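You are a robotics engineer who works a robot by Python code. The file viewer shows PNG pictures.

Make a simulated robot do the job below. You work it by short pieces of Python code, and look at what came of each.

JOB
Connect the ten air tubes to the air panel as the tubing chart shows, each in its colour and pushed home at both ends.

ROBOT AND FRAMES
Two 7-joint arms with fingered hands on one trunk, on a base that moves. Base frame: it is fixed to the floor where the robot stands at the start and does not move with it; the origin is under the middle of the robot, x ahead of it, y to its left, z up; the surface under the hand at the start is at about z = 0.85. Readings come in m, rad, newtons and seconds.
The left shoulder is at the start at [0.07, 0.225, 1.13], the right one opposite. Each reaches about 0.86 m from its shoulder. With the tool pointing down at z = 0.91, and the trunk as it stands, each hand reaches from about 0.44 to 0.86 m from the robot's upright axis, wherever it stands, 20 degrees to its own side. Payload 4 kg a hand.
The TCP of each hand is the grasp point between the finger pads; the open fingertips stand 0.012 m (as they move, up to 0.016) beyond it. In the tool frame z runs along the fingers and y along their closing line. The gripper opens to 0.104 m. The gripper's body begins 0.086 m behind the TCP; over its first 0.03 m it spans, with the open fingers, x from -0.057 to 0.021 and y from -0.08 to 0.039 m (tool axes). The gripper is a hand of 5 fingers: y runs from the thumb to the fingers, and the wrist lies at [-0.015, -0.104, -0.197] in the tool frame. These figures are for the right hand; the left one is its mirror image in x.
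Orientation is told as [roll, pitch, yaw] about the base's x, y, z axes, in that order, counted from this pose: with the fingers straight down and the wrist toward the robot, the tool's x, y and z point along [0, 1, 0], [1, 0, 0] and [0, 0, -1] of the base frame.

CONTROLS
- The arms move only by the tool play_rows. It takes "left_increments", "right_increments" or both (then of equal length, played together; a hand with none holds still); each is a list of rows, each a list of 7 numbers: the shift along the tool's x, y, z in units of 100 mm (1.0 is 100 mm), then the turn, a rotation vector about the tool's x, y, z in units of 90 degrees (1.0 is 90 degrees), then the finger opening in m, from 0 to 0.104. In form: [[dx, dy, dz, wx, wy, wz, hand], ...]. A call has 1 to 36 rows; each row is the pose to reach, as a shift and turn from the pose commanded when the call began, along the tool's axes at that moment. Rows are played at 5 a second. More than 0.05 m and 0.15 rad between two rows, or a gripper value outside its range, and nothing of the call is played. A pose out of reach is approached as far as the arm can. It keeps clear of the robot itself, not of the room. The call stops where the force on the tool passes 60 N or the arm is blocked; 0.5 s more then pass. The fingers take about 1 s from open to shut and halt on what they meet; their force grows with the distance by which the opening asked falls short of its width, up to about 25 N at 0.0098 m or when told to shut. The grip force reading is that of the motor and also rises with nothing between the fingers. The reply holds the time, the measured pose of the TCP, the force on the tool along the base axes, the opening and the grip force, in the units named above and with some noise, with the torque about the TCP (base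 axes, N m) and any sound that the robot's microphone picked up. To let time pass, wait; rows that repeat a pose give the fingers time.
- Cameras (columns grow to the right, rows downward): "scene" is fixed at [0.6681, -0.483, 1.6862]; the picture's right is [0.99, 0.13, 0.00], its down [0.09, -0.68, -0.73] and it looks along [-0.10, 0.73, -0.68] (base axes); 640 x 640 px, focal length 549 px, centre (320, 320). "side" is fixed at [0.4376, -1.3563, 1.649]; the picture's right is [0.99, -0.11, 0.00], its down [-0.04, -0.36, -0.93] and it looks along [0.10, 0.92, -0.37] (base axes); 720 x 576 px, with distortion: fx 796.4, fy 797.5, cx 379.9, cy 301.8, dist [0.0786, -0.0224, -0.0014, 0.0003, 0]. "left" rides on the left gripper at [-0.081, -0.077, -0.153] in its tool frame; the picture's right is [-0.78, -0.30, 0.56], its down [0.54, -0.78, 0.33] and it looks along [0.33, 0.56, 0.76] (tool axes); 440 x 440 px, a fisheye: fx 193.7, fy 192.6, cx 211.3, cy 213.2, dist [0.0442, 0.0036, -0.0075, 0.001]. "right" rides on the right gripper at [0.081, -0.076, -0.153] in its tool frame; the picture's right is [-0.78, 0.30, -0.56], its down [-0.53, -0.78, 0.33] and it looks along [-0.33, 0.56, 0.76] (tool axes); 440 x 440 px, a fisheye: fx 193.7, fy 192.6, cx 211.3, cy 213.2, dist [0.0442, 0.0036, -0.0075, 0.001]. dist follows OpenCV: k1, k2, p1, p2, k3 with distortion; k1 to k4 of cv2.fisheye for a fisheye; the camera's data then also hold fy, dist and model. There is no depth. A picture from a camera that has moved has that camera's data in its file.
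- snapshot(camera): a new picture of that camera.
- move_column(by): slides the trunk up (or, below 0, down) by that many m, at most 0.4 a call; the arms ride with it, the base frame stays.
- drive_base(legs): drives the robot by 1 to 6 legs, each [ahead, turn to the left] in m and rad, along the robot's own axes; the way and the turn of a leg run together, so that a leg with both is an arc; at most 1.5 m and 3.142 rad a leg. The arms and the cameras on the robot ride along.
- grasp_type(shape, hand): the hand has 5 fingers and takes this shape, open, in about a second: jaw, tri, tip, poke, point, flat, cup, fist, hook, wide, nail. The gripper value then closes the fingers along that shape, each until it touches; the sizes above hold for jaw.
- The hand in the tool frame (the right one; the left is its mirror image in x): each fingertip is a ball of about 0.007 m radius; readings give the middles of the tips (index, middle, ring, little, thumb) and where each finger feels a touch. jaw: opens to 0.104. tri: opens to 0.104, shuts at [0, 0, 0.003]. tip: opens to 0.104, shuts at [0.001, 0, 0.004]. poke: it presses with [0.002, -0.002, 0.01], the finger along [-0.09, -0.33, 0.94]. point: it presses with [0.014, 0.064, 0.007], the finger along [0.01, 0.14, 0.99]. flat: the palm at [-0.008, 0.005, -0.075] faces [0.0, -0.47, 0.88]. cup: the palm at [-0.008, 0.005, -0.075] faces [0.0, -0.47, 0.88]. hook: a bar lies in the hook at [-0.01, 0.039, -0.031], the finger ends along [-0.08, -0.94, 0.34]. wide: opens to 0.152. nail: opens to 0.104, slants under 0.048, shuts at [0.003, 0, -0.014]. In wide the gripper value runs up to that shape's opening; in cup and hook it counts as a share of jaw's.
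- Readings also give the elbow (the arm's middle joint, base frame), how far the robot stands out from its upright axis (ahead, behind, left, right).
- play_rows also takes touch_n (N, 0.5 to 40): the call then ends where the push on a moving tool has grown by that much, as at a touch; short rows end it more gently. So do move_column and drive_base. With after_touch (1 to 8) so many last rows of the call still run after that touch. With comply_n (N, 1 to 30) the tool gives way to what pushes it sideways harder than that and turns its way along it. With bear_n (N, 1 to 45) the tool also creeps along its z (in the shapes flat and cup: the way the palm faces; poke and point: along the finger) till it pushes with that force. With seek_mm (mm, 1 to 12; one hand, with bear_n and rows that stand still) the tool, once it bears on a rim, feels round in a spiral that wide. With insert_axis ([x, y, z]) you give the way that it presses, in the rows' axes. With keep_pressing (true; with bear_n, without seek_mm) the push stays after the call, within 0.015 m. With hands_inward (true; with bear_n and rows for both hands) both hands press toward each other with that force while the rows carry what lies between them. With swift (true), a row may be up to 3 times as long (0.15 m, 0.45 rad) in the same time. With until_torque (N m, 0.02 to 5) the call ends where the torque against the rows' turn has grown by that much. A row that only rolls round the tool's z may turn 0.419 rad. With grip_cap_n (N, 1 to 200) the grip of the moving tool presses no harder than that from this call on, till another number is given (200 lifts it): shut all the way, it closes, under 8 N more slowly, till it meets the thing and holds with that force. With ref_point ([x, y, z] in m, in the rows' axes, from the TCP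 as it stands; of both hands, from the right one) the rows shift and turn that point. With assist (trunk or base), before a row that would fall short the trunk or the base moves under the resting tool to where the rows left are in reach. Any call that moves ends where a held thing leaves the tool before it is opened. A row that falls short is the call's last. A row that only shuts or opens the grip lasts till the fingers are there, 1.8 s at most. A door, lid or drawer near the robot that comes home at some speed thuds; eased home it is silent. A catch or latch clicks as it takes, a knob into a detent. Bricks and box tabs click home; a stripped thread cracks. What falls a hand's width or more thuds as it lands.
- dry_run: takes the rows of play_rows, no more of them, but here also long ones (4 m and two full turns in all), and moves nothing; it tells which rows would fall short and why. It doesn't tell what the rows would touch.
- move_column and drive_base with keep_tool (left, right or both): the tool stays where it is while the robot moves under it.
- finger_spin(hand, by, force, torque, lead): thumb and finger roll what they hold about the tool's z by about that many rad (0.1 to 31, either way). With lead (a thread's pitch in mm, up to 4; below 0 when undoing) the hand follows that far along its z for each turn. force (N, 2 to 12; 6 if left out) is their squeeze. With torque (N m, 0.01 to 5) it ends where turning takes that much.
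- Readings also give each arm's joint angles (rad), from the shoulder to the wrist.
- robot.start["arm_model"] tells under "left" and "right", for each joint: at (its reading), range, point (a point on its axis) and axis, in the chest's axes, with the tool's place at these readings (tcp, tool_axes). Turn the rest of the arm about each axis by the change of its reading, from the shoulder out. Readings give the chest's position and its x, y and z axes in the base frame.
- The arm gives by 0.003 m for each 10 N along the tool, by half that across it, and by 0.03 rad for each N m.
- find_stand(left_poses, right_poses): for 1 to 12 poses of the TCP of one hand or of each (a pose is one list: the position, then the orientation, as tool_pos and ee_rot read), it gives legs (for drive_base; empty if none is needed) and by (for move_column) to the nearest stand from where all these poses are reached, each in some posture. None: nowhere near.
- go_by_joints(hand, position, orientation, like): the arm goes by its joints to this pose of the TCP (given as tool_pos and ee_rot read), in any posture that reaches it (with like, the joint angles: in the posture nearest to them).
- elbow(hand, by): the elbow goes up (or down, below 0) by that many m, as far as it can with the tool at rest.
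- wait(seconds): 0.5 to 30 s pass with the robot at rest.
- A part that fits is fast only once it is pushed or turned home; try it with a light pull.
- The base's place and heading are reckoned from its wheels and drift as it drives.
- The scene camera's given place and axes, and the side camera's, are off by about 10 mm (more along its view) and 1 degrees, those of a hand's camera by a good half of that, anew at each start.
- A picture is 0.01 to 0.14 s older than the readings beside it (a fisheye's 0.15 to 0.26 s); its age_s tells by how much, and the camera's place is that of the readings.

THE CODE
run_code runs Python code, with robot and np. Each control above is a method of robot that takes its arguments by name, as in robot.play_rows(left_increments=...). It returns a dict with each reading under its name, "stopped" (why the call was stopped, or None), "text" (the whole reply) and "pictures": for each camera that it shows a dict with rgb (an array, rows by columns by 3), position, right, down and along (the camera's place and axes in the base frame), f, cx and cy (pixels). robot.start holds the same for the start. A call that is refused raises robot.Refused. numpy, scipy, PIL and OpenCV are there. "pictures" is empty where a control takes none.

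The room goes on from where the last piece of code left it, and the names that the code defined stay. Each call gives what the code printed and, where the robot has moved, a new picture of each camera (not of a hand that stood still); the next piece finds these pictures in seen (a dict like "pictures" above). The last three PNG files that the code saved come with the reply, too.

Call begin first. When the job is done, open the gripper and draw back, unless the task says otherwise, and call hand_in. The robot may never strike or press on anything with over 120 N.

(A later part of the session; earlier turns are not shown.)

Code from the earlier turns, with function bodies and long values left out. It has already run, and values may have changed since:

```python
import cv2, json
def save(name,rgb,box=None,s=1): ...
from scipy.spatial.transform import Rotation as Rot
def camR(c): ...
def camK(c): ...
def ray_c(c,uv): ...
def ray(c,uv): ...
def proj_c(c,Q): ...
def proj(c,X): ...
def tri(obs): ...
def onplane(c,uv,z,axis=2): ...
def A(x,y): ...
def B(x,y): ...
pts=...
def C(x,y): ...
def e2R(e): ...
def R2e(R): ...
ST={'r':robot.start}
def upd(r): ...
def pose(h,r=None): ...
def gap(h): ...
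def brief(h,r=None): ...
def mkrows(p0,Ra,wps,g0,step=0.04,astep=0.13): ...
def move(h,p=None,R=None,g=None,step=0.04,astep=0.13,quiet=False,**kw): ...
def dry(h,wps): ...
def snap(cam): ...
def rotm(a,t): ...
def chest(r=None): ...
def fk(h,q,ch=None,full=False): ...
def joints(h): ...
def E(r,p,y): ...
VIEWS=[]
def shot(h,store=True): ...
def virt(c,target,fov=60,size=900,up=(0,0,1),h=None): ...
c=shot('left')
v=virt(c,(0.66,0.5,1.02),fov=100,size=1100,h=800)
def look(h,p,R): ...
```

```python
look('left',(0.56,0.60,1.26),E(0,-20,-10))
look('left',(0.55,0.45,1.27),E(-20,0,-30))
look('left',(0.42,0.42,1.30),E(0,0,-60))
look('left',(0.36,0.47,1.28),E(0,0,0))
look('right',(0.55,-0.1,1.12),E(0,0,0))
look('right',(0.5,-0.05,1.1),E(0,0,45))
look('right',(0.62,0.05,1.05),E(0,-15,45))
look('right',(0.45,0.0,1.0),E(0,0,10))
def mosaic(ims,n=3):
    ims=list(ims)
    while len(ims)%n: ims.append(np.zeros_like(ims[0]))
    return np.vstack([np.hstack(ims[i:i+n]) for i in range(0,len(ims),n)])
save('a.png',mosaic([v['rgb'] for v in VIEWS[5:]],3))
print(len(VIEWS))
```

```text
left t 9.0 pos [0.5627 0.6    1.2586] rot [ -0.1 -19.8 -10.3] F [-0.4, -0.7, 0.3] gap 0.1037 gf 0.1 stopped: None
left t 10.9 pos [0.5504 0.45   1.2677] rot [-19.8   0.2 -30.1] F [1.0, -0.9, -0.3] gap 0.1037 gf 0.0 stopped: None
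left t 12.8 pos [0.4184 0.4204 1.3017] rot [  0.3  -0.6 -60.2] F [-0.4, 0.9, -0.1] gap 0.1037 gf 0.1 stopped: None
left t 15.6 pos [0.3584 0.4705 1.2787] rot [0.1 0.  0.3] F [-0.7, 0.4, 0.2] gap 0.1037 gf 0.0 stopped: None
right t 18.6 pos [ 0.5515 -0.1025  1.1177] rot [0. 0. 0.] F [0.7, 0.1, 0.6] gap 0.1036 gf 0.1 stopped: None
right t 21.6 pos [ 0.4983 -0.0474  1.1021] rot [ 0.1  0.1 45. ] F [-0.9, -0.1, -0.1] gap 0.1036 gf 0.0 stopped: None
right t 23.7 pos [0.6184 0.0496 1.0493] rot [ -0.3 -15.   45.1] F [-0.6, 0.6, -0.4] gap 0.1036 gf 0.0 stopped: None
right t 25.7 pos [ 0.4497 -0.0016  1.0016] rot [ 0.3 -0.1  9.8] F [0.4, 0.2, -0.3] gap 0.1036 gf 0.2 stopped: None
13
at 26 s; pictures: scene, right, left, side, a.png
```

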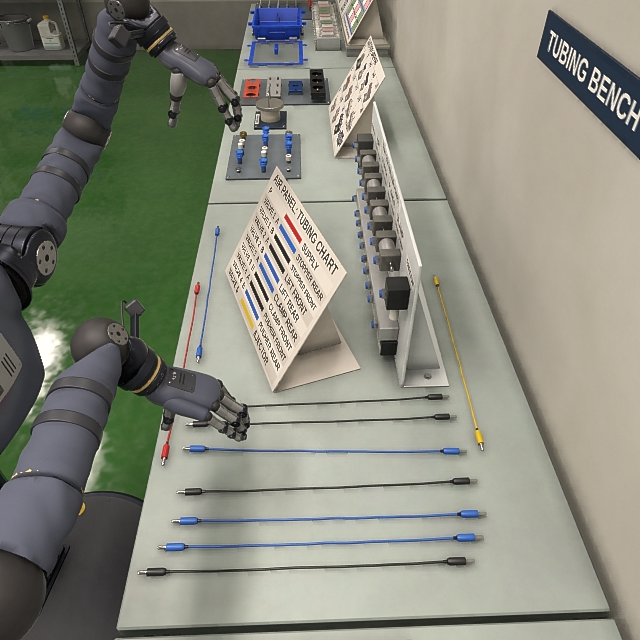

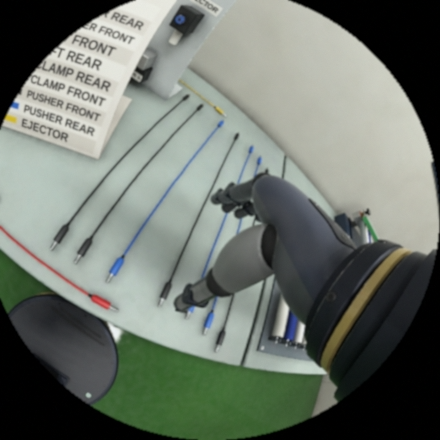

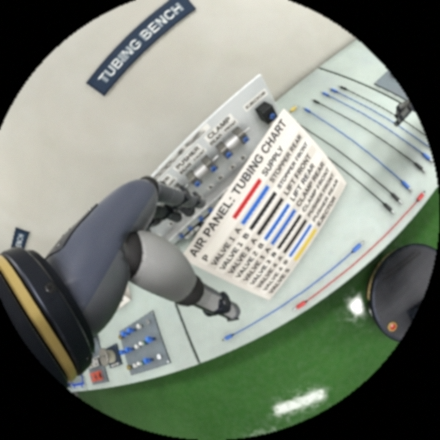

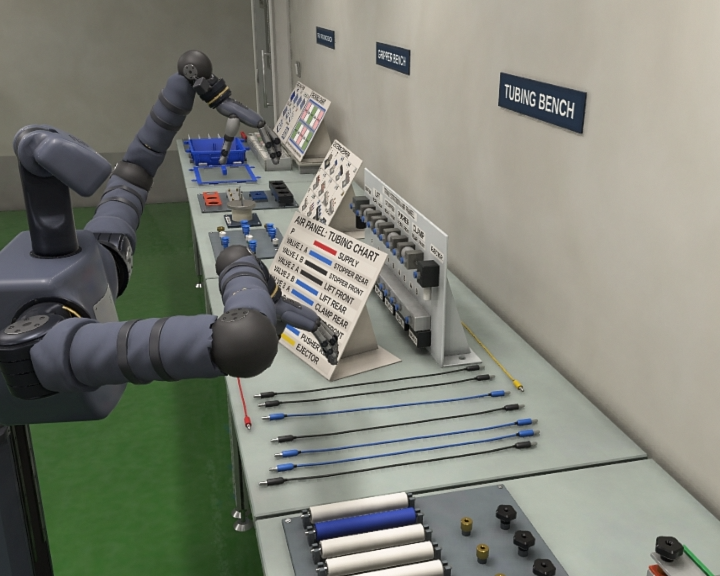

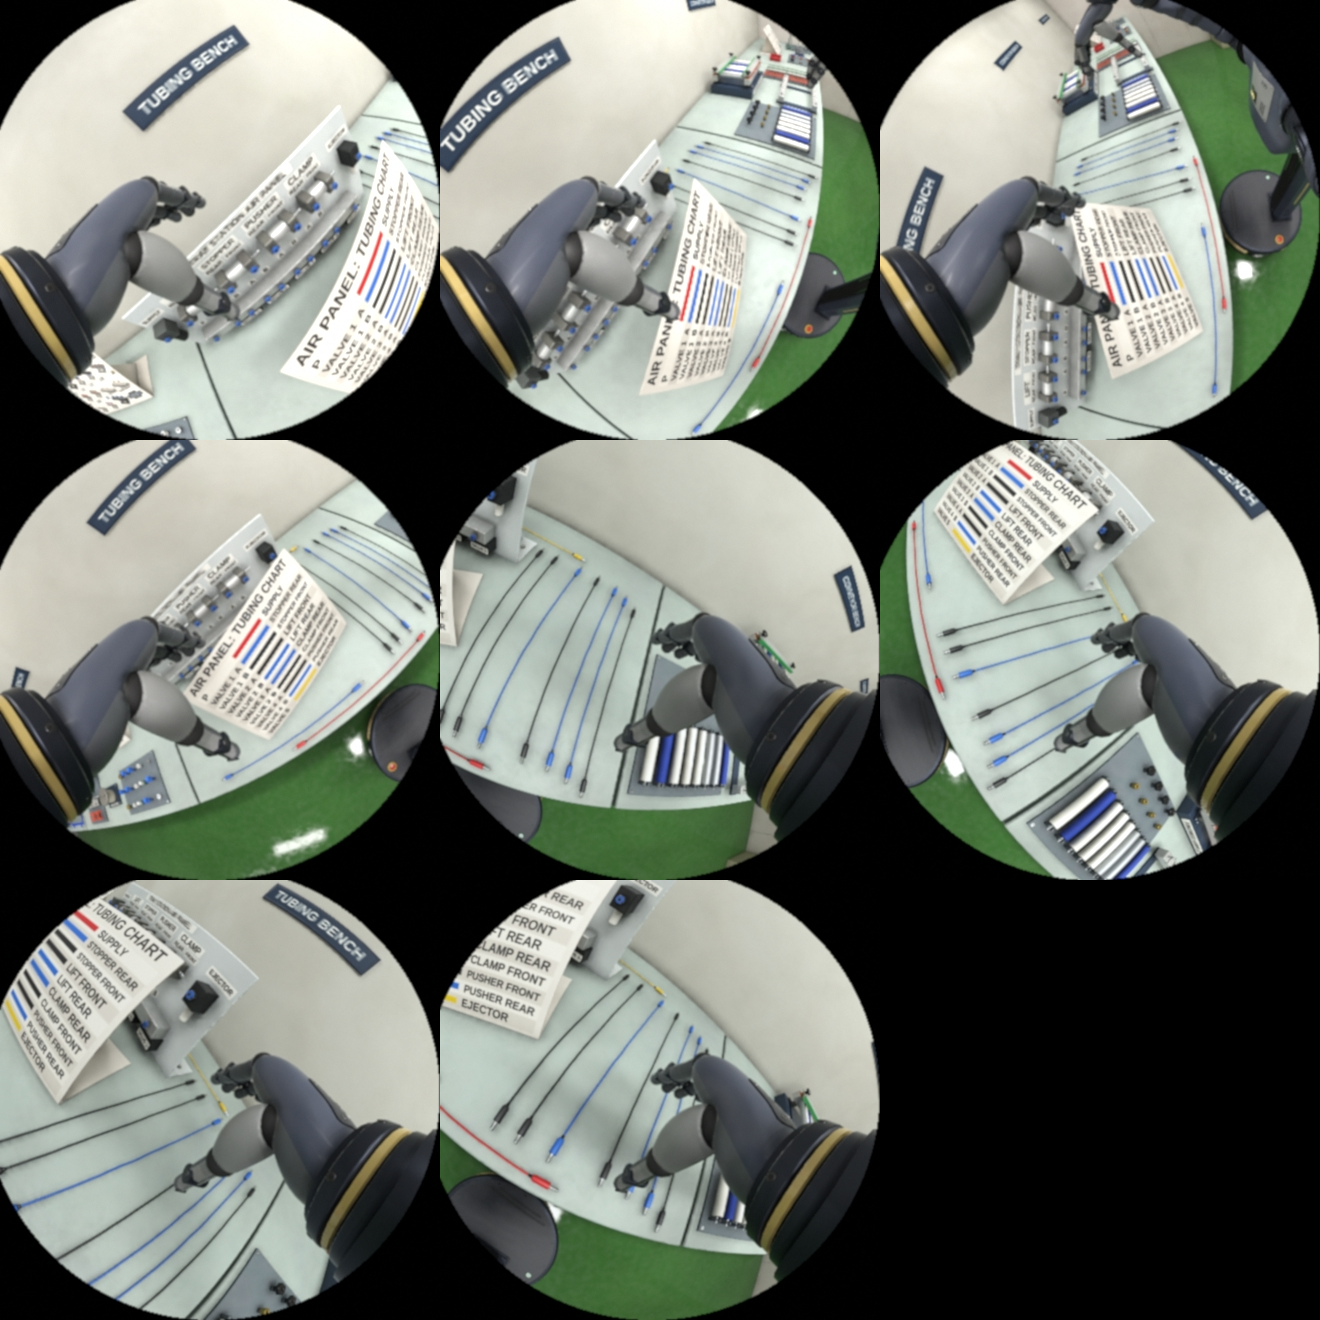

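```python
from scipy.optimize import least_squares
def unit(v): v=np.array(v,float); return v/np.linalg.norm(v)
CAL={k:np.zeros(6) for k in('left','right','scene','side')}   # shift (cam axes), rotvec (cam axes)
def corr(c,d=None,e=None):
    d=CAL[c['name']] if d is None else d
    R=camR(c); o=dict(c); p=c['position']+R@d[:3]; R=R@Rot.from_rotvec(d[3:]).as_matrix()
    if e is not None:
        Re=Rot.from_rotvec(e[3:]).as_matrix(); p=p+e[:3]; R=Re@R
    o.update(position=p,right=R[:,0],down=R[:,1],along=R[:,2]); return o
def patch(c,X,u,v,nu,nv,res):
    a,b=np.meshgrid((np.arange(nu)-(nu-1)/2)*res,(np.arange(nv)-(nv-1)/2)*res)
    Q=X+a[...,None]*u+b[...,None]*v
    uv=proj(c,Q.reshape(-1,3)).reshape(nv,nu,2).astype(np.float32)
    return cv2.remap(c['rgb'],uv[...,0],uv[...,1],cv2.INTER_CUBIC)
def pxsize(c,X,u,v):
    J=np.array([proj(c,X+u*1e-3)-proj(c,X),proj(c,X+v*1e-3)-proj(c,X)]); return 1e-3/np.linalg.svd(J)[1]
def visible(c,X,m=8):
    Q=(X-c['position'])@camR(c)
    if Q[2]<0.15*np.linalg.norm(Q): return False
    uv=proj(c,X); H,W=c['rgb'].shape[:2]
    if not(m<uv[0]<W-m and m<uv[1]<H-m): return False
    if c.get('model')=='fisheye' and np.hypot(uv[0]-c['cx'],uv[1]-c['cy'])>215: return False
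    return True
# first estimates from hand views
for nm,obs in {'chartTL':[(5,(281,372)),(6,(199,394)),(7,(233,377))],'chartTR':[(5,(383,140)),(6,(254,180)),(8,(286,107)),(10,(219,66)),(11,(184,77))],
  'chartBR':[(8,(346,184)),(10,(126,163)),(11,(61,222)),(12,(99,157))],'chartBL':[(7,(322,333)),(8,(272,298))],
  'panelTR':[(5,(340,105)),(6,(218,139)),(8,(260,74)),(10,(274,78)),(11,(258,97))],'signTL':[(5,(123,109)),(8,(88,77))],'signTR':[(5,(240,26)),(6,(118,38)),(11,(381,82))]}.items():
    print(nm,*tri([(VIEWS[i],uv) for i,uv in obs]))
print([ (i,v['name']) for i,v in enumerate(VIEWS)])
save('a.png',np.vstack([patch(VIEWS[i],np.array([0.6,0.05,0.856]),np.array([0,-1.,0]),np.array([-1.,0,0]),350,400,0.002) for i in [2]]) ,1)
ims=[patch(VIEWS[i],np.array([0.6,0.05,0.856]),np.array([0,-1.,0]),np.array([-1.,0,0]),350,400,0.002) for i in [2,3,1,9,10,12]]
save('a.png',mosaic(ims))
```

```text
chartTL [0.4586 0.6372 1.1159] [array([-2.3, -1.9]), array([2.1, 0.5]), array([0.3, 0.2])]
chartTR [0.6407 0.2614 1.1196] [array([ 0., -1.]), array([ 2.6, -2. ]), array([-3.1,  2.2]), array([-0.1,  1.7]), array([ 0.1, -0.6])]
chartBR [0.5139 0.1961 0.865 ] [array([-2.1, -2.2]), array([-1.1,  0.6]), array([-2.9,  1. ]), array([-0.4,  0.6])]
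chartBL [0.3372 0.632  0.6118] [array([-1.1, -0.9]), array([-0.3,  1.4])]
panelTR [0.7604 0.2363 1.1623] [array([ 0.5, -0.1]), array([-0.2,  0.5]), array([-0.1,  0.8]), array([0.4, 1.3]), array([ 1.4, -2. ])]
signTL [1.0487 0.632  1.4585] [array([0.9, 0.2]), array([-0.8, -0. ])]
signTR [1.0287 0.2093 1.4383] [array([-3.3, -0.3]), array([ 3.7, -0. ]), array([-0.7,  0.1])]
[(0, 'left'), (1, 'right'), (2, 'scene'), (3, 'side'), (4, 'left'), (5, 'left'), (6, 'left'), (7, 'left'), (8, 'left'), (9, 'right'), (10, 'right'), (11, 'right'), (12, 'right')]
Traceback (most recent call last):
  File "code9", line 31, in <module>
    save('a.png',np.vstack([patch(VIEWS[i],np.array([0.6,0.05,0.856]),np.array([0,-1.,0]),np.array([-1.,0,0]),350,400,0.002) for i in [2]]) ,1)
    ~~~~^^^^^^^^^^^^^^^^^^^^^^^^^^^^^^^^^^^^^^^^^^^^^^^^^^^^^^^^^^^^^^^^^^^^^^^^^^^^^^^^^^^^^^^^^^^^^^^^^^^^^^^^^^^^^^^^^^^^^^^^^^^^^^^^^^^^^^^
  File "code1", line 10, in save
    x0,y0,x1,y1=box
    ^^^^^^^^^^^
TypeError: cannot unpack non-iterable int object
at 26 s; pictures: none, as the robot has not moved
```

```python
OBS={'chartTL':[(5,(281,372)),(6,(199,394)),(7,(233,377))],'chartTR':[(5,(383,140)),(6,(254,180)),(8,(286,107)),(10,(219,66)),(11,(184,77))],
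  'chartBR':[(8,(346,184)),(10,(126,163)),(11,(61,222)),(12,(99,157))],'chartBL':[(7,(322,333)),(8,(272,298))],
  'panelTR':[(5,(340,105)),(6,(218,139)),(8,(260,74)),(10,(274,78)),(11,(258,97))],'signTL':[(5,(123,109)),(8,(88,77)),(2,(549,10)),(3,(499,72))],'signTR':[(5,(240,26)),(6,(118,38)),(11,(381,82)),(3,(587,92))]}
for k,k2 in [('chartTL','chart TL'),('chartTR','chart TR'),('chartBR','chart BR'),('chartBL','chart BL'),('panelTR','panel TR')]:
    OBS[k]+=[(2,pts[k2][0]),(3,pts[k2][1])]
OBS['k1n']=[(12,(62,234)),(2,C(240,110)),(10,(71,192)),(3,(267,395))]
OBS['k2n']=[(12,(85,247)),(2,C(240,162)),(10,(74,208)),(9,(19,284)),(3,(272,403))]
OBS['b3n']=[(12,(117,265)),(2,C(232,236)),(10,(85,233)),(9,(43,296)),(3,(277,416))]
OBS['k4n']=[(12,(165,292)),(2,C(220,365)),(10,(105,273)),(9,(85,311))]
OBS['rn']=[(12,(100,301)),(2,(165,453)),(10,(59,246)),(9,(36,323)),(8,(420,196)),(3,(247,421))]
OBS['rf']=[(2,(197,288)),(8,(302,304)),(7,(344,303)),(6,(316,362)),(3,(225,329))]
OBS['bn']=[(2,(199,352)),(8,(357,247)),(7,(324,232)),(6,(340,287)),(3,(248,365))]
OBS['bf']=[(2,(217,231)),(8,(229,336)),(7,(334,387)),(3,(226,294))]
OBS['yn']=[(12,(218,110)),(2,(479,437)),(9,(138,117)),(11,(224,229)),(3,(517,384))]
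OBS['b3f']=[(12,(220,124)),(2,C(994,243)),(9,(137,131)),(11,(216,243)),(3,(498,393))]
from scipy.sparse import lil_matrix
def BA(OBS,sig=1.0,pv=(0.001,0.002),verbose=True,X0=None):
    keys=[k for k in OBS if len(OBS[k])>=2]; names=list(CAL)
    vids=sorted({i for k in keys for i,_ in OBS[k] if VIEWS[i]['name'] in('left','right')})
    X=[X0[k] if X0 and k in X0 else tri([(corr(VIEWS[i]),uv) for i,uv in OBS[k]])[0] for k in keys]
    x0=np.r_[np.concatenate([CAL[n] for n in names]),np.zeros(6*len(vids)),np.ravel(X)]
    byv={}
    for j,k in enumerate(keys):
        for i,uv in OBS[k]: byv.setdefault(i,[]).append((j,uv))
    byv={i:(np.array([j for j,_ in l]),np.array([uv for _,uv in l],float)) for i,l in byv.items()}
    n0=24+6*len(vids)
    pri=np.r_[[0.005]*3,[0.01]*3,[0.005]*3,[0.01]*3,[0.012]*3,[0.017]*3,[0.012]*3,[0.017]*3,([pv[0]]*3+[pv[1]]*3)*len(vids)]
    def f(x,parts=False):
        X=x[n0:].reshape(-1,3); out=[]
        for i,(js,uv) in byv.items():
            n=names.index(VIEWS[i]['name']); e=x[24+6*vids.index(i):][:6] if i in vids else None
            out.append(((proj(corr(VIEWS[i],x[6*n:6*n+6],e),X[js])-uv)/sig).ravel())
        if parts: return out
        return np.concatenate(out+[x[:n0]/pri])
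    m=len(f(x0)); Sp=lil_matrix((m,len(x0)),dtype=int); row=0
    for i,(js,uv) in byv.items():
        n=names.index(VIEWS[i]['name'])
        for j in js:
            Sp[row:row+2,6*n:6*n+6]=1; Sp[row:row+2,n0+3*j:n0+3*j+3]=1
            if i in vids: a=24+6*vids.index(i); Sp[row:row+2,a:a+6]=1
            row+=2
    for a in range(n0): Sp[row+a,a]=1
    from scipy.optimize._numdiff import approx_derivative,group_columns
    grp=group_columns(Sp); x=x0.copy()
    for it in range(12):
        r=f(x); J=approx_derivative(f,x,abs_step=1e-6,method='2-point',sparsity=(Sp,grp)).toarray()
        w=np.ones(m); w[:row]=np.repeat(1/(1+(np.linalg.norm(r[:row].reshape(-1,2),axis=1)/(2.0 if it>2 else 8))**2),2)
        H=J.T@(J*w[:,None]); x-=np.linalg.solve(H+1e-3*np.eye(len(x)),J.T@(w*r))
    sd=np.sqrt(np.diag(np.linalg.inv(H+1e-3*np.eye(len(x)))))
    for n,nm in enumerate(names):
        CAL[nm]=x[6*n:6*n+6].copy()
        if verbose: print(nm,CAL[nm],'sd',sd[6*n:6*n+6])
    for i in vids: VIEWS[i]['e']=x[24+6*vids.index(i):][:6].copy()
    if verbose: print('median px',{i:(len(o)//2,round(float(np.median(np.linalg.norm(o.reshape(-1,2),axis=1)))*sig,2)) for i,o in zip(byv,f(x,True))})
    return {k:x[n0+3*j:n0+3*j+3].copy() for j,k in enumerate(keys)}
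XP=BA(OBS)
for k in XP: print(k,XP[k])
ims=[patch(corr(VIEWS[i]),np.array([0.6,0.05,0.856]),np.array([0,-1.,0]),np.array([-1.,0,0]),350,400,0.002) for i in [2,3,1,9,10,12]]
save('a.png',mosaic(ims))
```

```text
left [ 0.0022 -0.0001  0.0067  0.0007 -0.0085 -0.0028] sd [0.0025 0.0032 0.0025 0.0048 0.0045 0.0043]
right [ 0.0047  0.0048  0.0026 -0.002  -0.0037 -0.0085] sd [0.0027 0.0027 0.0025 0.0054 0.0054 0.0043]
scene [ 0.0136 -0.0024 -0.024  -0.0002  0.0183  0.0108] sd [0.0054 0.006  0.0043 0.0053 0.0048 0.0043]
side [-0.0027  0.0069  0.0092  0.001   0.0109 -0.0002] sd [0.0076 0.0086 0.0073 0.005  0.0043 0.0045]
median px {5: (5, 0.81), 6: (6, 1.13), 7: (5, 0.82), 2: (16, 0.36), 3: (16, 0.54), 8: (9, 0.77), 10: (8, 1.18), 11: (6, 1.06), 12: (8, 0.45), 9: (6, 0.77)}
chartTL [0.4624 0.6356 1.1107]
chartTR [0.6489 0.2638 1.1133]
chartBR [0.5196 0.1956 0.8507]
chartBL [0.3297 0.5701 0.8521]
panelTR [0.7703 0.2372 1.1559]
signTL [0.968  0.6214 1.4464]
signTR [1.0387 0.2134 1.442 ]
k1n [0.3845 0.1367 0.8546]
k2n [0.3939 0.0985 0.8547]
b3n [0.4038 0.0453 0.8545]
k4n [ 0.4192 -0.0391  0.8536]
rn [0.3475 0.0331 0.8524]
rf [0.2789 0.488  0.8557]
bn [0.3416 0.282  0.8539]
bf [0.2667 0.7355 0.8544]
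yn [0.9151 0.1294 0.8515]
b3f [0.8626 0.0943 0.851 ]
at 26 s; pictures: a.png
```

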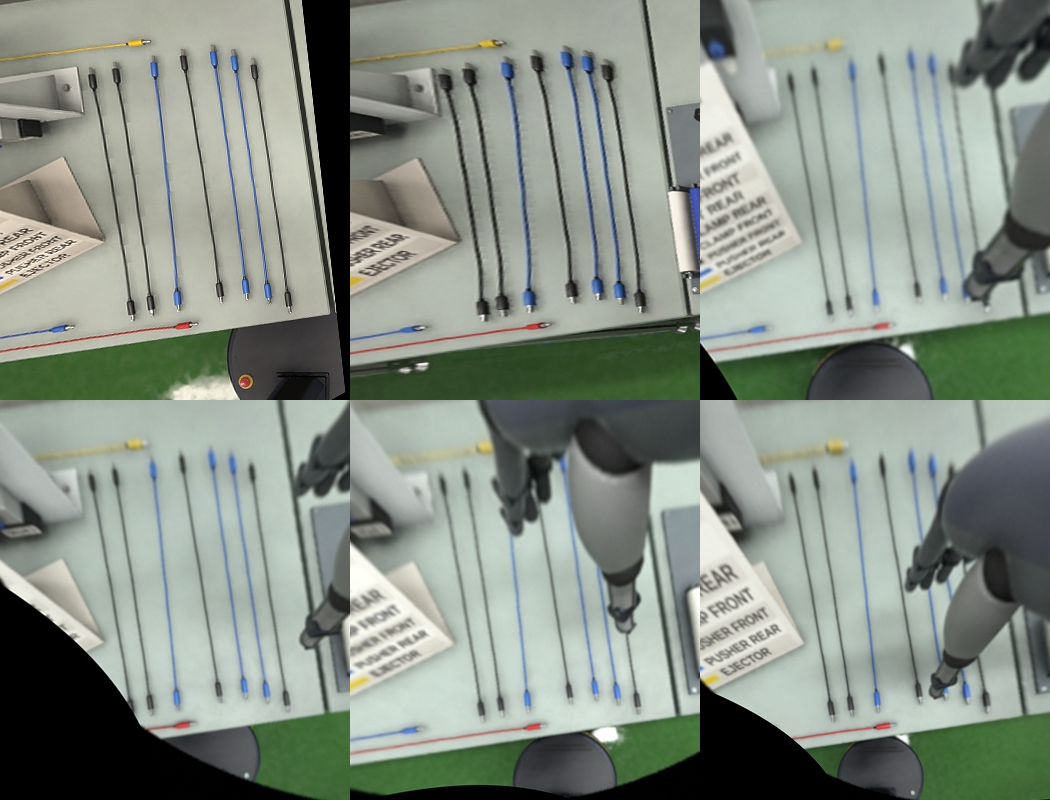

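```python
def cv(i): return corr(VIEWS[i],None,VIEWS[i].get('e'))
FE={}
TLc,TRc,BRc,BLc=[XP['chart'+k] for k in('TL','TR','BR','BL')]
uc=unit(TRc-TLc+BRc-BLc); vc=unit(BLc-TLc+BRc-TRc)
for a in np.linspace(0.12,0.88,6):
    for b in np.linspace(0.11,0.88,5):
        FE['c%.2f_%.2f'%(a,b)]=((TLc*(1-a)+TRc*a)*(1-b)+(BLc*(1-a)+BRc*a)*b,uc,vc,0.06)
us=unit(XP['signTR']-XP['signTL'])
for a in(0.02,0.2,0.4,0.6,0.8,0.98): FE['s%.2f'%a]=(XP['signTL']*(1-a)+XP['signTR']*a+[0,0,-0.05],us,np.array([0,0,-1.]),0.13)
SL={'k1n':C(240,110),'k1f':C(945,80),'k2n':C(240,162),'k2f':C(966,140),'b3n':C(232,236),'b3f':C(994,243),'k4n':C(220,365),'k4f':C(1024,333),'b5n':C(205,453),'b5f':C(1048,431),'b6n':C(165,531),'b6f':C(1038,502),'k7n':C(108,605),'k7f':C(1010,573),
 'rn':(165,453),'rf':(197,288),'bn':(199,352),'bf':(217,231),'yn':(479,437),'yf':(436,281)}
for k,uv in SL.items(): FE[k]=(onplane(cv(2),uv,0.854),np.array([1.,0,0]),np.array([0,1.,0]),0.055)
def match(c0,c1,X,u,v,sz,srch=0.012,thr=0.8):
    s0=pxsize(c0,X,u,v); s1=pxsize(c1,X,u,v)
    res=sz/40; ns=int(srch/res)+1
    if s1[1]>sz/6: return None
    a=patch(c0,X,u,v,41,41,res).astype(np.float32); b=patch(c1,X,u,v,41+2*ns,41+2*ns,res).astype(np.float32)
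    if (b.sum(2)<8).mean()>0.02: return None
    sg=lambda c,s:(1.0 if c.get('model') == 'fisheye' else 0.6)*np.sqrt(s[0]*s[1])/res
    g0,g1=sg(c0,s0),sg(c1,s1); g=max(g0,g1,1)*1.1
    a=cv2.GaussianBlur(a,(0,0),np.sqrt(g*g-g0*g0)); b=cv2.GaussianBlur(b,(0,0),np.sqrt(g*g-g1*g1))
    M=cv2.matchTemplate(b,a,cv2.TM_CCOEFF_NORMED); j,i=np.unravel_index(M.argmax(),M.shape)
    if M[j,i]<thr or not(0<i<2*ns and 0<j<2*ns): return None
    dx=(M[j,i-1]-M[j,i+1])/2/(M[j,i-1]-2*M[j,i]+M[j,i+1]); dy=(M[j-1,i]-M[j+1,i])/2/(M[j-1,i]-2*M[j,i]+M[j+1,i])
    return proj(c1,X+u*(i+dx-ns)*res+v*(j+dy-ns)*res)
for it in range(3):
    O={}
    for k,(X,u,v,sz) in FE.items():
        ref=2 if k in SL else (3 if k[0]=='c' else (4))
        c0=cv(ref)
        if not visible(c0,X): continue
        l=[(ref,proj(c0,X))]
        for i in range(len(VIEWS)):
            if i==ref or not visible(cv(i),X): continue
            if k in SL and i==3: continue
            uv=match(c0,cv(i),X,u,v,sz,0.012 if it==0 else 0.007)
            if uv is not None: l.append((i,uv))
        if len(l)>=3: O[k]=l
    for k in OBS:
        if k not in SL: O[k]=OBS[k]
    XP=BA(O,sig=0.5,verbose=it==2)
    for k in FE:
        if k in XP: FE[k]=(XP[k],)+FE[k][1:]
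for k in XP:
    if k in SL or k in OBS: print(k,XP[k],len(O[k]))
print({i:VIEWS[i]['e'] for i in range(13) if 'e' in VIEWS[i]})
```

```text
left [ 0.0023  0.0014  0.0057  0.0043 -0.0037 -0.0039] sd [0.0013 0.0015 0.0015 0.0022 0.0021 0.0021]
right [ 0.0062  0.0029 -0.0016 -0.0056 -0.0002 -0.0087] sd [0.0017 0.0015 0.0016 0.0024 0.0024 0.0022]
scene [ 0.017  -0.0021 -0.0242  0.001   0.015   0.0132] sd [0.0028 0.003  0.0026 0.0025 0.0025 0.0021]
side [-0.0009 -0.0009  0.0078 -0.0022  0.0096 -0.0015] sd [0.005  0.0052 0.0046 0.0027 0.0028 0.0021]
median px {3: (43, 0.09), 0: (46, 0.11), 2: (52, 0.17), 5: (37, 0.13), 6: (49, 0.22), 7: (43, 0.15), 8: (49, 0.11), 10: (39, 0.17), 1: (28, 0.09), 11: (27, 0.13), 12: (18, 0.22), 4: (6, 0.1), 9: (14, 0.29)}
k1n [0.3837 0.1409 0.8524] 8
k1f [0.837  0.2176 0.8542] 6
k2n [0.3928 0.1006 0.8525] 9
k2f [0.8474 0.1707 0.854 ] 7
b3n [0.4033 0.0465 0.8508] 9
b3f [0.8619 0.0958 0.8523] 8
k4n [ 0.42   -0.0371  0.8532] 9
k4f [0.8755 0.0347 0.8535] 9
b5n [ 0.4244 -0.089   0.8523] 7
b5f [ 0.8822 -0.0253  0.8525] 9
b6n [ 0.4157 -0.1334  0.853 ] 5
b6f [ 0.8732 -0.0671  0.8525] 8
k7n [ 0.3982 -0.1746  0.8538] 6
k7f [ 0.8564 -0.107   0.8539] 8
rn [0.3449 0.0312 0.8546] 9
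rf [0.2743 0.4893 0.8542] 5
bn [0.3391 0.2803 0.8531] 7
chartTL [0.4613 0.6349 1.112 ] 5
chartTR [0.6478 0.2631 1.1162] 7
chartBR [0.5187 0.1947 0.8538] 6
chartBL [0.3278 0.5751 0.8509] 4
panelTR [0.77   0.2354 1.1583] 7
signTL [0.9683 0.6215 1.4467] 4
signTR [1.0361 0.2108 1.4466] 4
{0: array([ 0.0006, -0.0001, -0.0004, -0.0005,  0.0003,  0.0002]), 1: array([-0.0003, -0.0002, -0.0001, -0.001 , -0.0003,  0.0007]), 4: array([-0.0001, -0.0005, -0.0004,  0.0004,  0.001 , -0.0012]), 5: array([ 0.0006,  0.0002,  0.0002, -0.0001, -0.0008, -0.0004]), 6: array([-0.0008,  0.0002,  0.0008, -0.0001, -0.0016,  0.0002]), 7: array([ 0.0001, -0.0001,  0.    ,  0.0007,  0.    , -0.0011]), 8: array([-0.0001,  0.0008, -0.0003,  0.    ,  0.0001,  0.0028]), 9: array([ 0.0003, -0.0006, -0.0004, -0.0009,  0.0005, -0.0003]), 10: array([ 0.0009,  0.0001, -0.0002,  0.0009, -0.0001,  0.0002]), 11: array([-0.0011, -0.    ,  0.0006,  0.0001,  0.0002,  0.0013]), 12: array([-0.0002,  0.0004,  0.    ,  0.0004,  0.0008, -0.0016])}
at 26 s; pictures: none, as the robot has not moved
```

```python
S=cv(2);D=cv(3)
for k,(a,b) in pts.items(): print(k,*tri([(S,a),(D,b)]))
print('gusset',*tri([(S,A(563,972)),(D,B(632,787))]))
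up_s=[(614,180),(624,236),(631,283),(642,330),(652,385),(663,438),(674,504),(686,565),(698,640),(722,775)]
lo_s=[(613,394),(623,453),(629,491),(636,539),(642,581),(650,635),(657,683),(667,742),(676,795),(690,899)]
v4=virt(VIEWS[4],(0.66,0.5,1.02),fov=100,size=1100,h=800)
up_4=[(85,356),(178,357),(258,357),(328,358),(405,358),(476,358),(553,358),(623,359),(701,359),(824,359)]
lo_4=[(237,432),(309,433),(352,433),(402,434),(446,434),(497,434),(541,434),(591,435),(634,435),(712,435)]
UN=['SUP','LR','LF','SR','SF','PR','PF','CR','CF','EJ']; LN=['P','1A','1B','2A','2B','3A','3B','4A','4B','V5']
FIT={}
for n,a,b in list(zip(UN,up_s,up_4))+list(zip(LN,lo_s,lo_4)):
    uv=proj(VIEWS[4],v4['position']+ray(v4,b))
    FIT[n],e=tri([(S,A(*a)),(cv(4),uv)]); print(n,FIT[n],e)
im=patch(S,np.array([0.6,0.55,0.85]),np.array([0,-1.,0]),np.array([-1.,0,0]),1000,520,0.002).copy()
for y in np.arange(-0.4,1.55,0.1):
    u=int(499.5-(y-0.55)/0.002); cv2.line(im,(u,0),(u,8),(255,0,0)); cv2.putText(im,'%.1f'%y,(u-12,22),0,0.4,(255,0,0))
for x in np.arange(0.1,1.1,0.1):
    v=int(259.5-(x-0.6)/0.002); cv2.line(im,(0,v),(8,v),(255,0,0)); cv2.putText(im,'%.1f'%x,(10,v+4),0,0.4,(255,0,0))
save('a.png',im,s=1.3)
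```

```text
chart TL [0.4614 0.6392 1.1109] [array([0.1, 0.1]), array([-0.1, -0.1])]
chart TR [0.65   0.2581 1.1167] [array([-0.2, -0.1]), array([0.1, 0.1])]
chart BR [0.5175 0.194  0.8534] [array([0.1, 0. ]), array([-0.1, -0. ])]
chart BL [0.3282 0.5709 0.8531] [array([-0., -0.]), array([0., 0.])]
chart foot [0.685  0.2784 0.8504] [array([-0.2, -0.1]), array([0.2, 0.1])]
panel TL [0.6692 0.919  1.1574] [array([0., 0.]), array([-0., -0.])]
panel TR [0.771  0.2353 1.1572] [array([0.4, 0.2]), array([-0.3, -0.1])]
panel BR [0.772  0.2382 0.851 ] [array([-0., -0.]), array([0., 0.])]
foot [0.8665 0.2523 0.8506] [array([0.1, 0. ]), array([-0.1, -0. ])]
ejector [0.7121 0.2737 1.061 ] [array([0.1, 0. ]), array([-0.1, -0. ])]
supply [0.6233 0.8789 1.0576] [array([0.2, 0.1]), array([-0.2, -0.1])]
v5 [0.7041 0.3311 0.9287] [array([0.2, 0.1]), array([-0.2, -0.1])]
v4b [0.6926 0.4129 0.9286] [array([-0., -0.]), array([0., 0.])]
clamp f [0.6972 0.375  1.0609] [array([0., 0.]), array([-0., -0.])]
gusset [0.639  0.3401 0.8596] [array([-0.1, -0. ]), array([0.1, 0. ])]
SUP [0.6233 0.8804 1.0584] [array([ 0.2, -0.4]), array([0.3, 0.3])]
LR [0.6349 0.806  1.0565] [array([ 0.3, -0.5]), array([0.4, 0.4])]
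LF [0.6433 0.7382 1.0596] [array([ 0.3, -0.4]), array([0.4, 0.4])]
SR [0.6528 0.6828 1.058 ] [array([ 0.1, -0.2]), array([0.2, 0.2])]
SF [0.6622 0.6198 1.0583] [array([ 0.2, -0.2]), array([0.2, 0.2])]
PR [0.671  0.5619 1.059 ] [array([ 0.1, -0.1]), array([0.1, 0.1])]
PF [0.6806 0.4989 1.0582] [array([ 0.3, -0.3]), array([0.4, 0.3])]
CR [0.6888 0.4419 1.0585] [array([ 0.1, -0.1]), array([0.1, 0.1])]
CF [0.6977 0.3783 1.0591] [array([ 0.3, -0.2]), array([0.3, 0.2])]
EJ [0.7129 0.2777 1.0587] [array([ 0.5, -0.3]), array([0.5, 0.3])]
P [0.6313 0.831  0.9274] [array([ 0.2, -0.2]), array([0.1, 0.2])]
1A [0.6423 0.755  0.9279] [array([-0.,  0.]), array([-0., -0.])]
1B [0.649  0.7096 0.9282] [array([-0.,  0.]), array([-0., -0.])]
2A [0.6566 0.6572 0.9272] [array([-0.1,  0. ]), array([-0.1, -0.1])]
2B [0.663  0.6104 0.9286] [array([-0.1,  0. ]), array([-0. , -0.1])]
3A [0.671  0.5567 0.9283] [array([ 0.1, -0. ]), array([0., 0.])]
3B [0.6776 0.5104 0.9289] [array([ 0.1, -0.1]), array([0.1, 0.1])]
4A [0.6855 0.458  0.9281] [array([-0.1,  0.1]), array([-0.1, -0.1])]
4B [0.6925 0.4129 0.9283] [array([-0.1,  0.1]), array([-0.1, -0.1])]
V5 [0.7039 0.331  0.9292] [array([ 0.1, -0.1]), array([0.1, 0.1])]
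at 26 s; pictures: a.png
```

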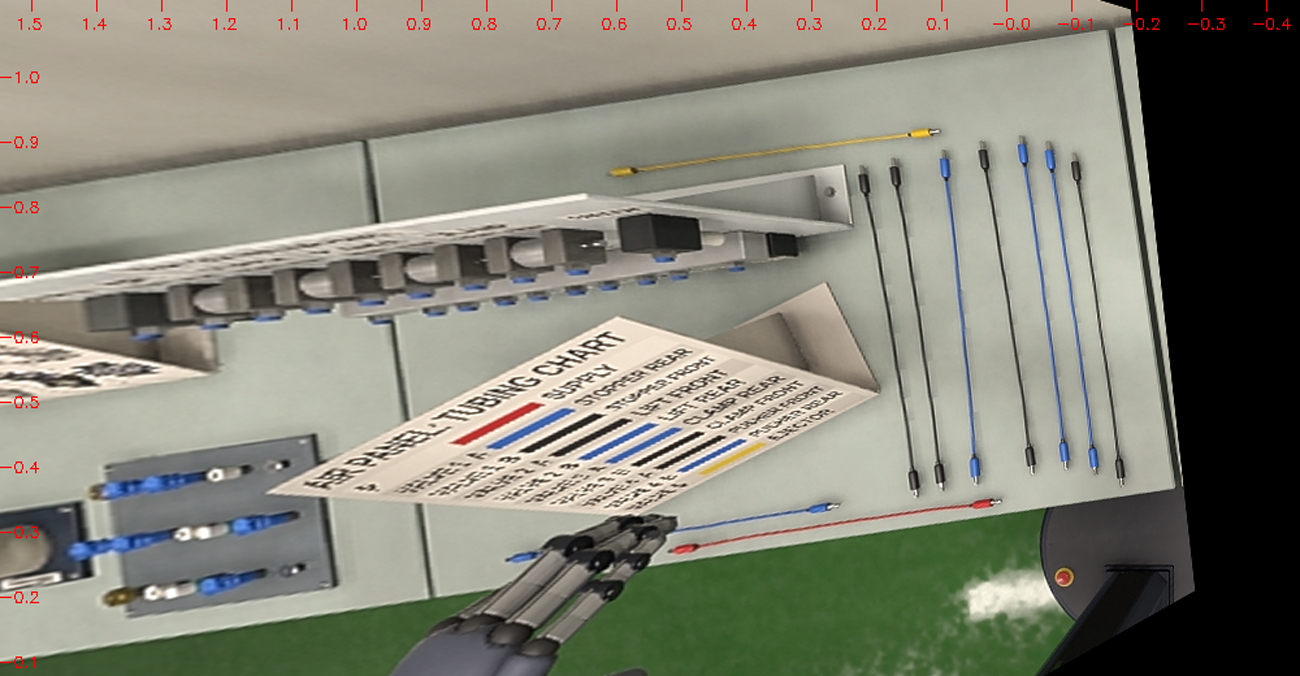

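```python
TLc=np.array([0.4614,0.6392,1.113]);TRc=np.array([0.65,0.2581,1.115]);BRc=np.array([0.5175,0.194,0.853]);BLc=np.array([0.3282,0.5709,0.853])
CH0=dict(TL=TLc.copy(),TR=TRc.copy(),BR=BRc.copy(),BL=BLc.copy())
top=(TLc+TRc)/2; dn=unit((BLc+BRc)/2-top); print(top,dn,np.degrees(np.arctan2(*(TLc-TRc)[[0,1]]*[-1,1])))
for pt in (15,22,29):
    print(pt,dry('left',[(top-dn*0.08,E(0,pt,26.4)),(top+dn*0.025,E(0,pt,26.4))]))
for sh in ('tip','tri','nail','jaw'):
    r=upd(robot.grasp_type(shape=sh,hand='right')); print(sh,r['right_fingertips'],r['right_finger_gap'])
    r=move('right',g=0.012,quiet=True); upd(robot.wait(seconds=0.5)); r=ST['r']; print('   ',r['right_fingertips'],r['right_finger_gap'])
    globals()['im_'+sh]=shot('right',False); globals()['sc_'+sh]=shot('scene',False)
save('a.png',np.vstack([np.hstack([cv2.resize(globals()['im_'+s]['rgb'][130:330,140:340],None,fx=1.6,fy=1.6,interpolation=cv2.INTER_CUBIC) for s in('tip','tri','nail','jaw')]),
 np.hstack([cv2.resize(globals()['sc_'+s]['rgb'][340:468,140:268],None,fx=2.5,fy=2.5,interpolation=cv2.INTER_CUBIC) for s in('tip','tri','nail','jaw')])]))
```

```text
[0.5557 0.4486 1.114 ] [-0.4425 -0.2205 -0.8693] 26.33003615086442
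15 every row is in reach
left fingertips at the last pose, as now bent (base frame): [[0.596, 0.462, 1.073], [0.589, 0.478, 1.072], [0.583, 0.494, 1.076], [0.579, 0.508, 1.095], [0.492, 0.418, 1.105]]
22 every row is in reach
left fingertips at the last pose, as now bent (base frame): [[0.594, 0.461, 1.067], [0.587, 0.477, 1.066], [0.581, 0.493, 1.069], [0.579, 0.508, 1.088], [0.494, 0.418, 1.112]]
29 every row is in reach
left fingertips at the last pose, as now bent (base frame): [[0.591, 0.46, 1.061], [0.583, 0.475, 1.059], [0.578, 0.491, 1.062], [0.578, 0.508, 1.08], [0.497, 0.42, 1.118]]
tip [[-0.0003, 0.0585, 0.0023], [-0.0092, -0.0046, -0.0427], [-0.0248, -0.0085, -0.05], [-0.0375, -0.0087, -0.0546], [0.0004, -0.0587, 0.0024]] 0.0984
    [[0.0008, 0.0122, 0.0036], [-0.0087, -0.0033, -0.0479], [-0.0251, -0.0073, -0.0559], [-0.0373, -0.0081, -0.0621], [0.0001, -0.0142, 0.003]] 0.0124
tri [[0.0065, 0.0584, 0.0034], [-0.0097, 0.0542, 0.0051], [-0.0251, -0.0073, -0.0559], [-0.0373, -0.0081, -0.0621], [0.0004, -0.0579, 0.0029]] 0.0963
    [[0.009, 0.0137, 0.0038], [-0.0084, 0.0128, 0.004], [-0.0251, -0.0073, -0.0559], [-0.0373, -0.0081, -0.0621], [0.0004, -0.0136, 0.0035]] 0.0116
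nail [[0.0008, 0.0556, 0.0028], [-0.0092, -0.0043, -0.0461], [-0.0251, -0.0073, -0.0559], [-0.0373, -0.0081, -0.0621], [0.0, -0.058, 0.0023]] 0.0958
    [[0.0031, 0.0135, -0.013], [-0.0083, -0.0042, -0.0467], [-0.0245, -0.0074, -0.0545], [-0.0361, -0.0079, -0.0617], [0.0032, -0.0134, -0.0145]] 0.0115
jaw [[0.0048, 0.0586, 0.004], [-0.0109, 0.0541, 0.005], [-0.0286, 0.0519, 0.0022], [-0.0432, 0.0468, -0.0141], [0.0006, -0.0561, 0.0023]] 0.0967
    [[0.0065, 0.0137, 0.0041], [-0.0111, 0.0132, 0.0039], [-0.0268, 0.014, -0.0008], [-0.0426, 0.0168, -0.0117], [-0.0005, -0.014, 0.003]] 0.0105
at 40 s; pictures: scene, right, side, a.png
```

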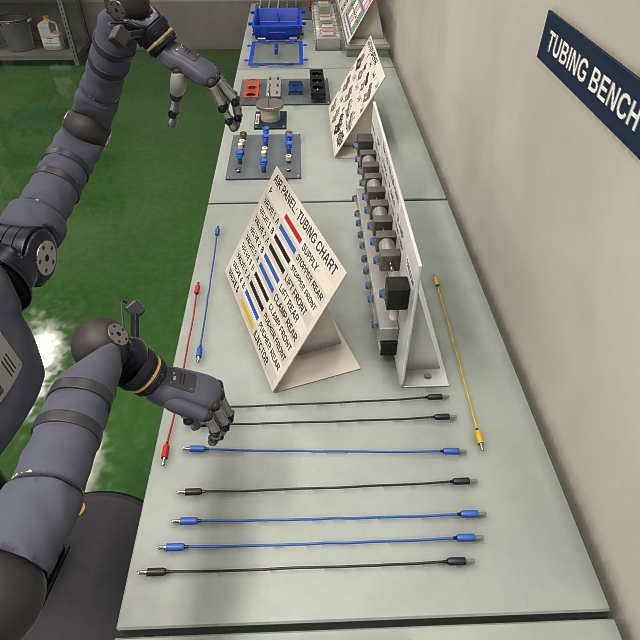

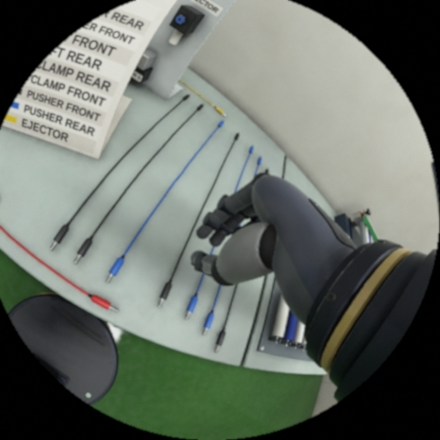

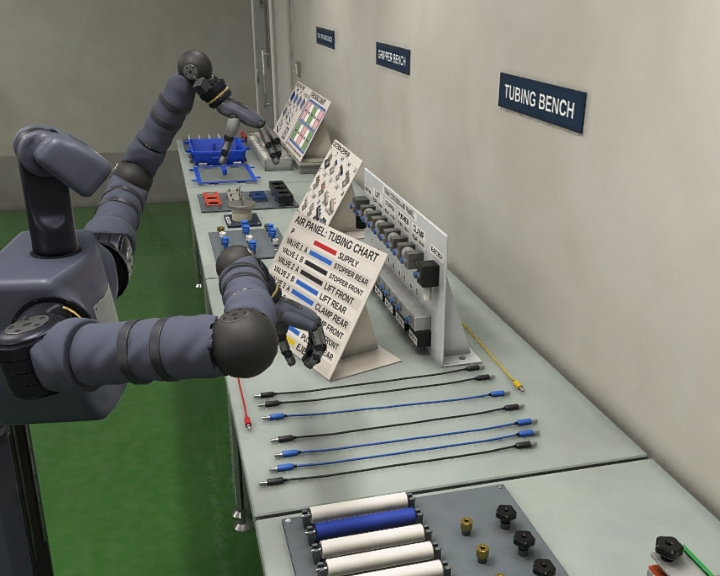

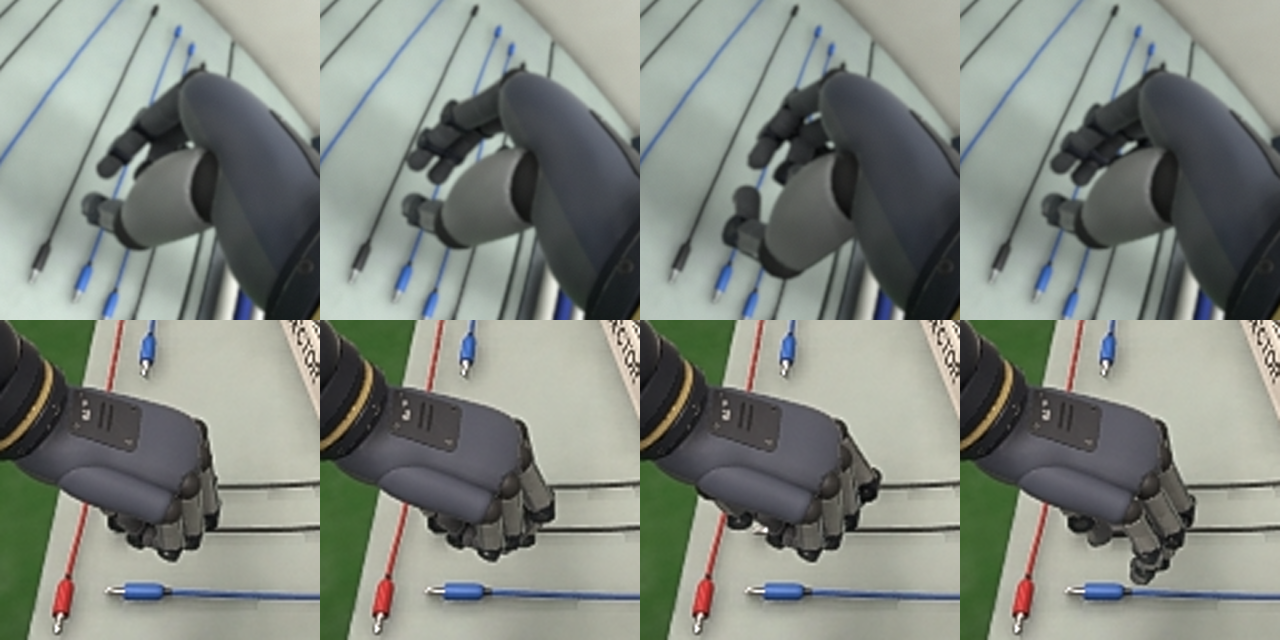

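```python
lc=unit(TLc-TRc); lc[2]=0
pe=BRc+(TRc-BRc)*(0.077/0.262)
Rn=E(20,0,26.3)
move('right',(0.52,0.05,1.0),Rn,g=0.0)
move('right',pe-lc*0.04,Rn)
upd(robot.wait(seconds=0.5)); s0=shot('scene',False)
save('a.png',s0['rgb'],(200,280,400,440),4)
```

```text
right t 41.6 pos [0.5241 0.0478 0.9996] rot [19.9  0.1 26.4] F [-0.1, 0.0, 0.2] gap 0.0 gf 25.2 stopped: None
right t 43.0 pos [0.5704 0.1776 0.932 ] rot [19.9 -0.2 26. ] F [0.2, 0.1, 0.0] gap 0.0 gf 25.2 stopped: None
at 44 s; pictures: scene, right, side, a.png
```

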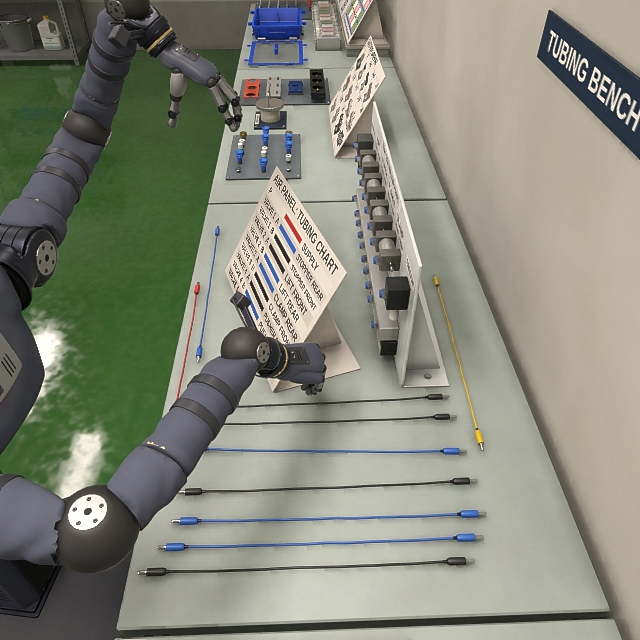

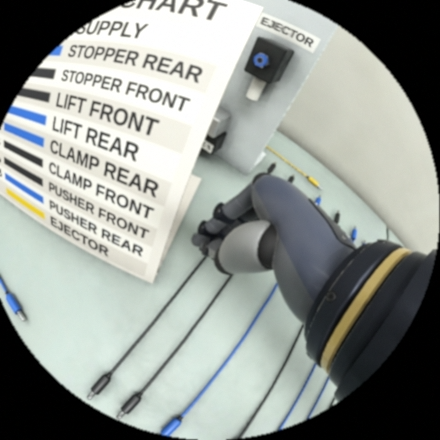

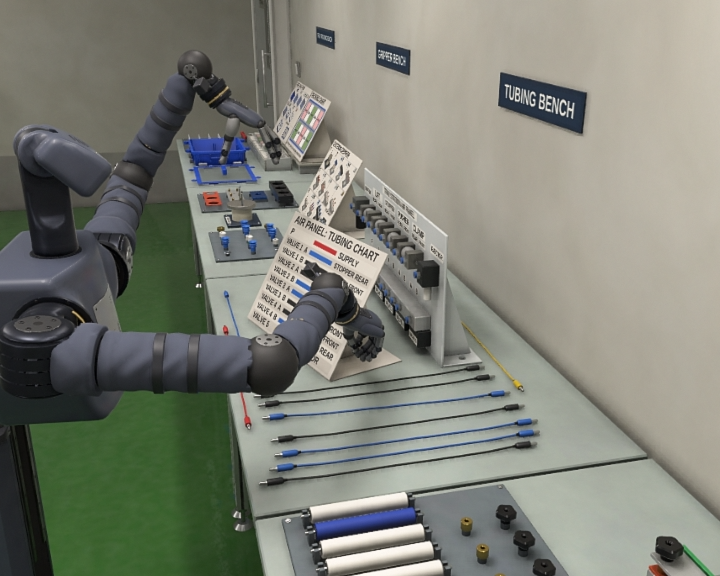

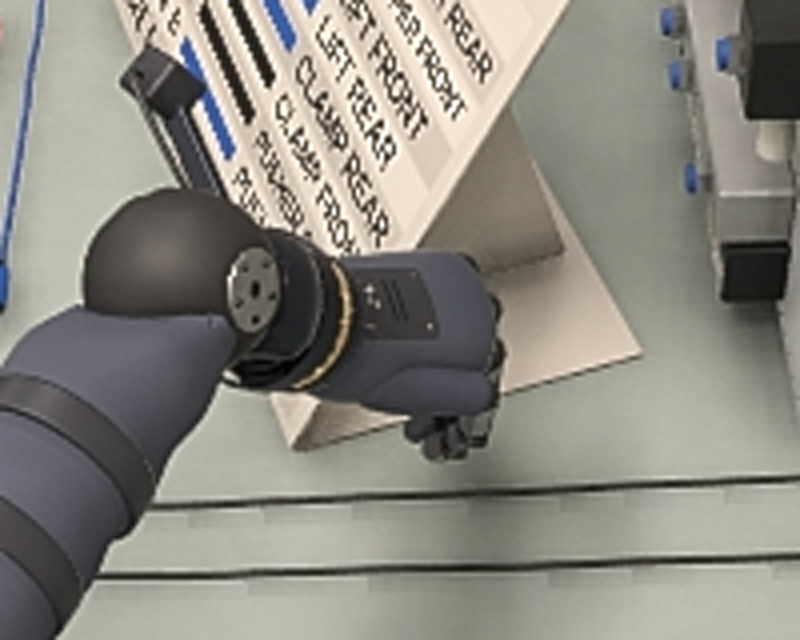

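```python
p,R=pose('right')
r=move('right',p+lc*0.036,step=0.00101,touch_n=5)
print(r['text'])
s1=shot('scene',False)
d=np.abs(s1['rgb'].astype(int)-s0['rgb']).astype(np.uint8)
save('a.png',np.hstack([s1['rgb'][150:440,200:400],np.clip(d[150:440,200:400].astype(int)*3,0,255).astype(np.uint8)]),s=2.5)
```

```text
right t 52.2 pos [0.5577 0.209  0.9314] rot [19.9 -0.2 26. ] F [-0.1, -1.0, -0.6] gap 0.0 gf 25.0 stopped: None
time: 52.2
left_tool_pos: [0.3597, 0.4708, 1.2788]
left_ee_rot: [0.002, 0.0, 0.004]
left_ft_force: [-0.6, 0.2, 0.1]
left_ft_torque: [-0.02, -0.01, -0.02]
left_finger_gap: 0.1037
left_grasp_force: 0.0
left_shape: jaw
left_fingertips: [[-0.0066, 0.0576, 0.0026], [0.0108, 0.0593, 0.0038], [0.0276, 0.0599, 0.0001], [0.0429, 0.0574, -0.0193], [0.0, -0.0595, 0.0027]]
left_joint angles: [-0.049, 1.796, 1.04, 1.628, 1.768, -1.888, 0.265]
left_elbow: [0.0832, 0.5438, 1.2225]
right_tool_pos: [0.5577, 0.209, 0.9314]
right_ee_rot: [0.347, -0.003, 0.454]
right_ft_force: [-0.1, -1.0, -0.6]
right_ft_torque: [0.0, 0.05, -0.01]
right_finger_gap: 0.0
right_grasp_force: 25.0
right_shape: jaw
right_fingertips: [[0.0072, -0.0004, 0.003], [-0.0102, 0.0038, 0.0042], [-0.0282, 0.0048, 0.0001], [-0.0427, 0.0053, -0.0124], [-0.0008, 0.0043, -0.0008]]
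right_joint angles: [1.485, -0.003, -1.52, 1.309, -2.014, 0.949, -2.061]
right_elbow: [0.3967, -0.2064, 1.1061]
right joints allow a turn about the tool's z of: [1.047, -0.524]
trunk travel left (down, up): [-0.625, 0.315]
robot x, y, heading: [-0.0009, 0.0009, 0.0]
stands out: [0.619, 0.27, 0.606, 0.308]
chest position: [0.0002, 0.0011, 1.1322]
chest axes: [[1.0, 0.0, -0.0002], [0.0, 1.0, -0.0001], [0.0002, 0.0001, 1.0]]
at 52 s; pictures: scene, right, side, a.png
```

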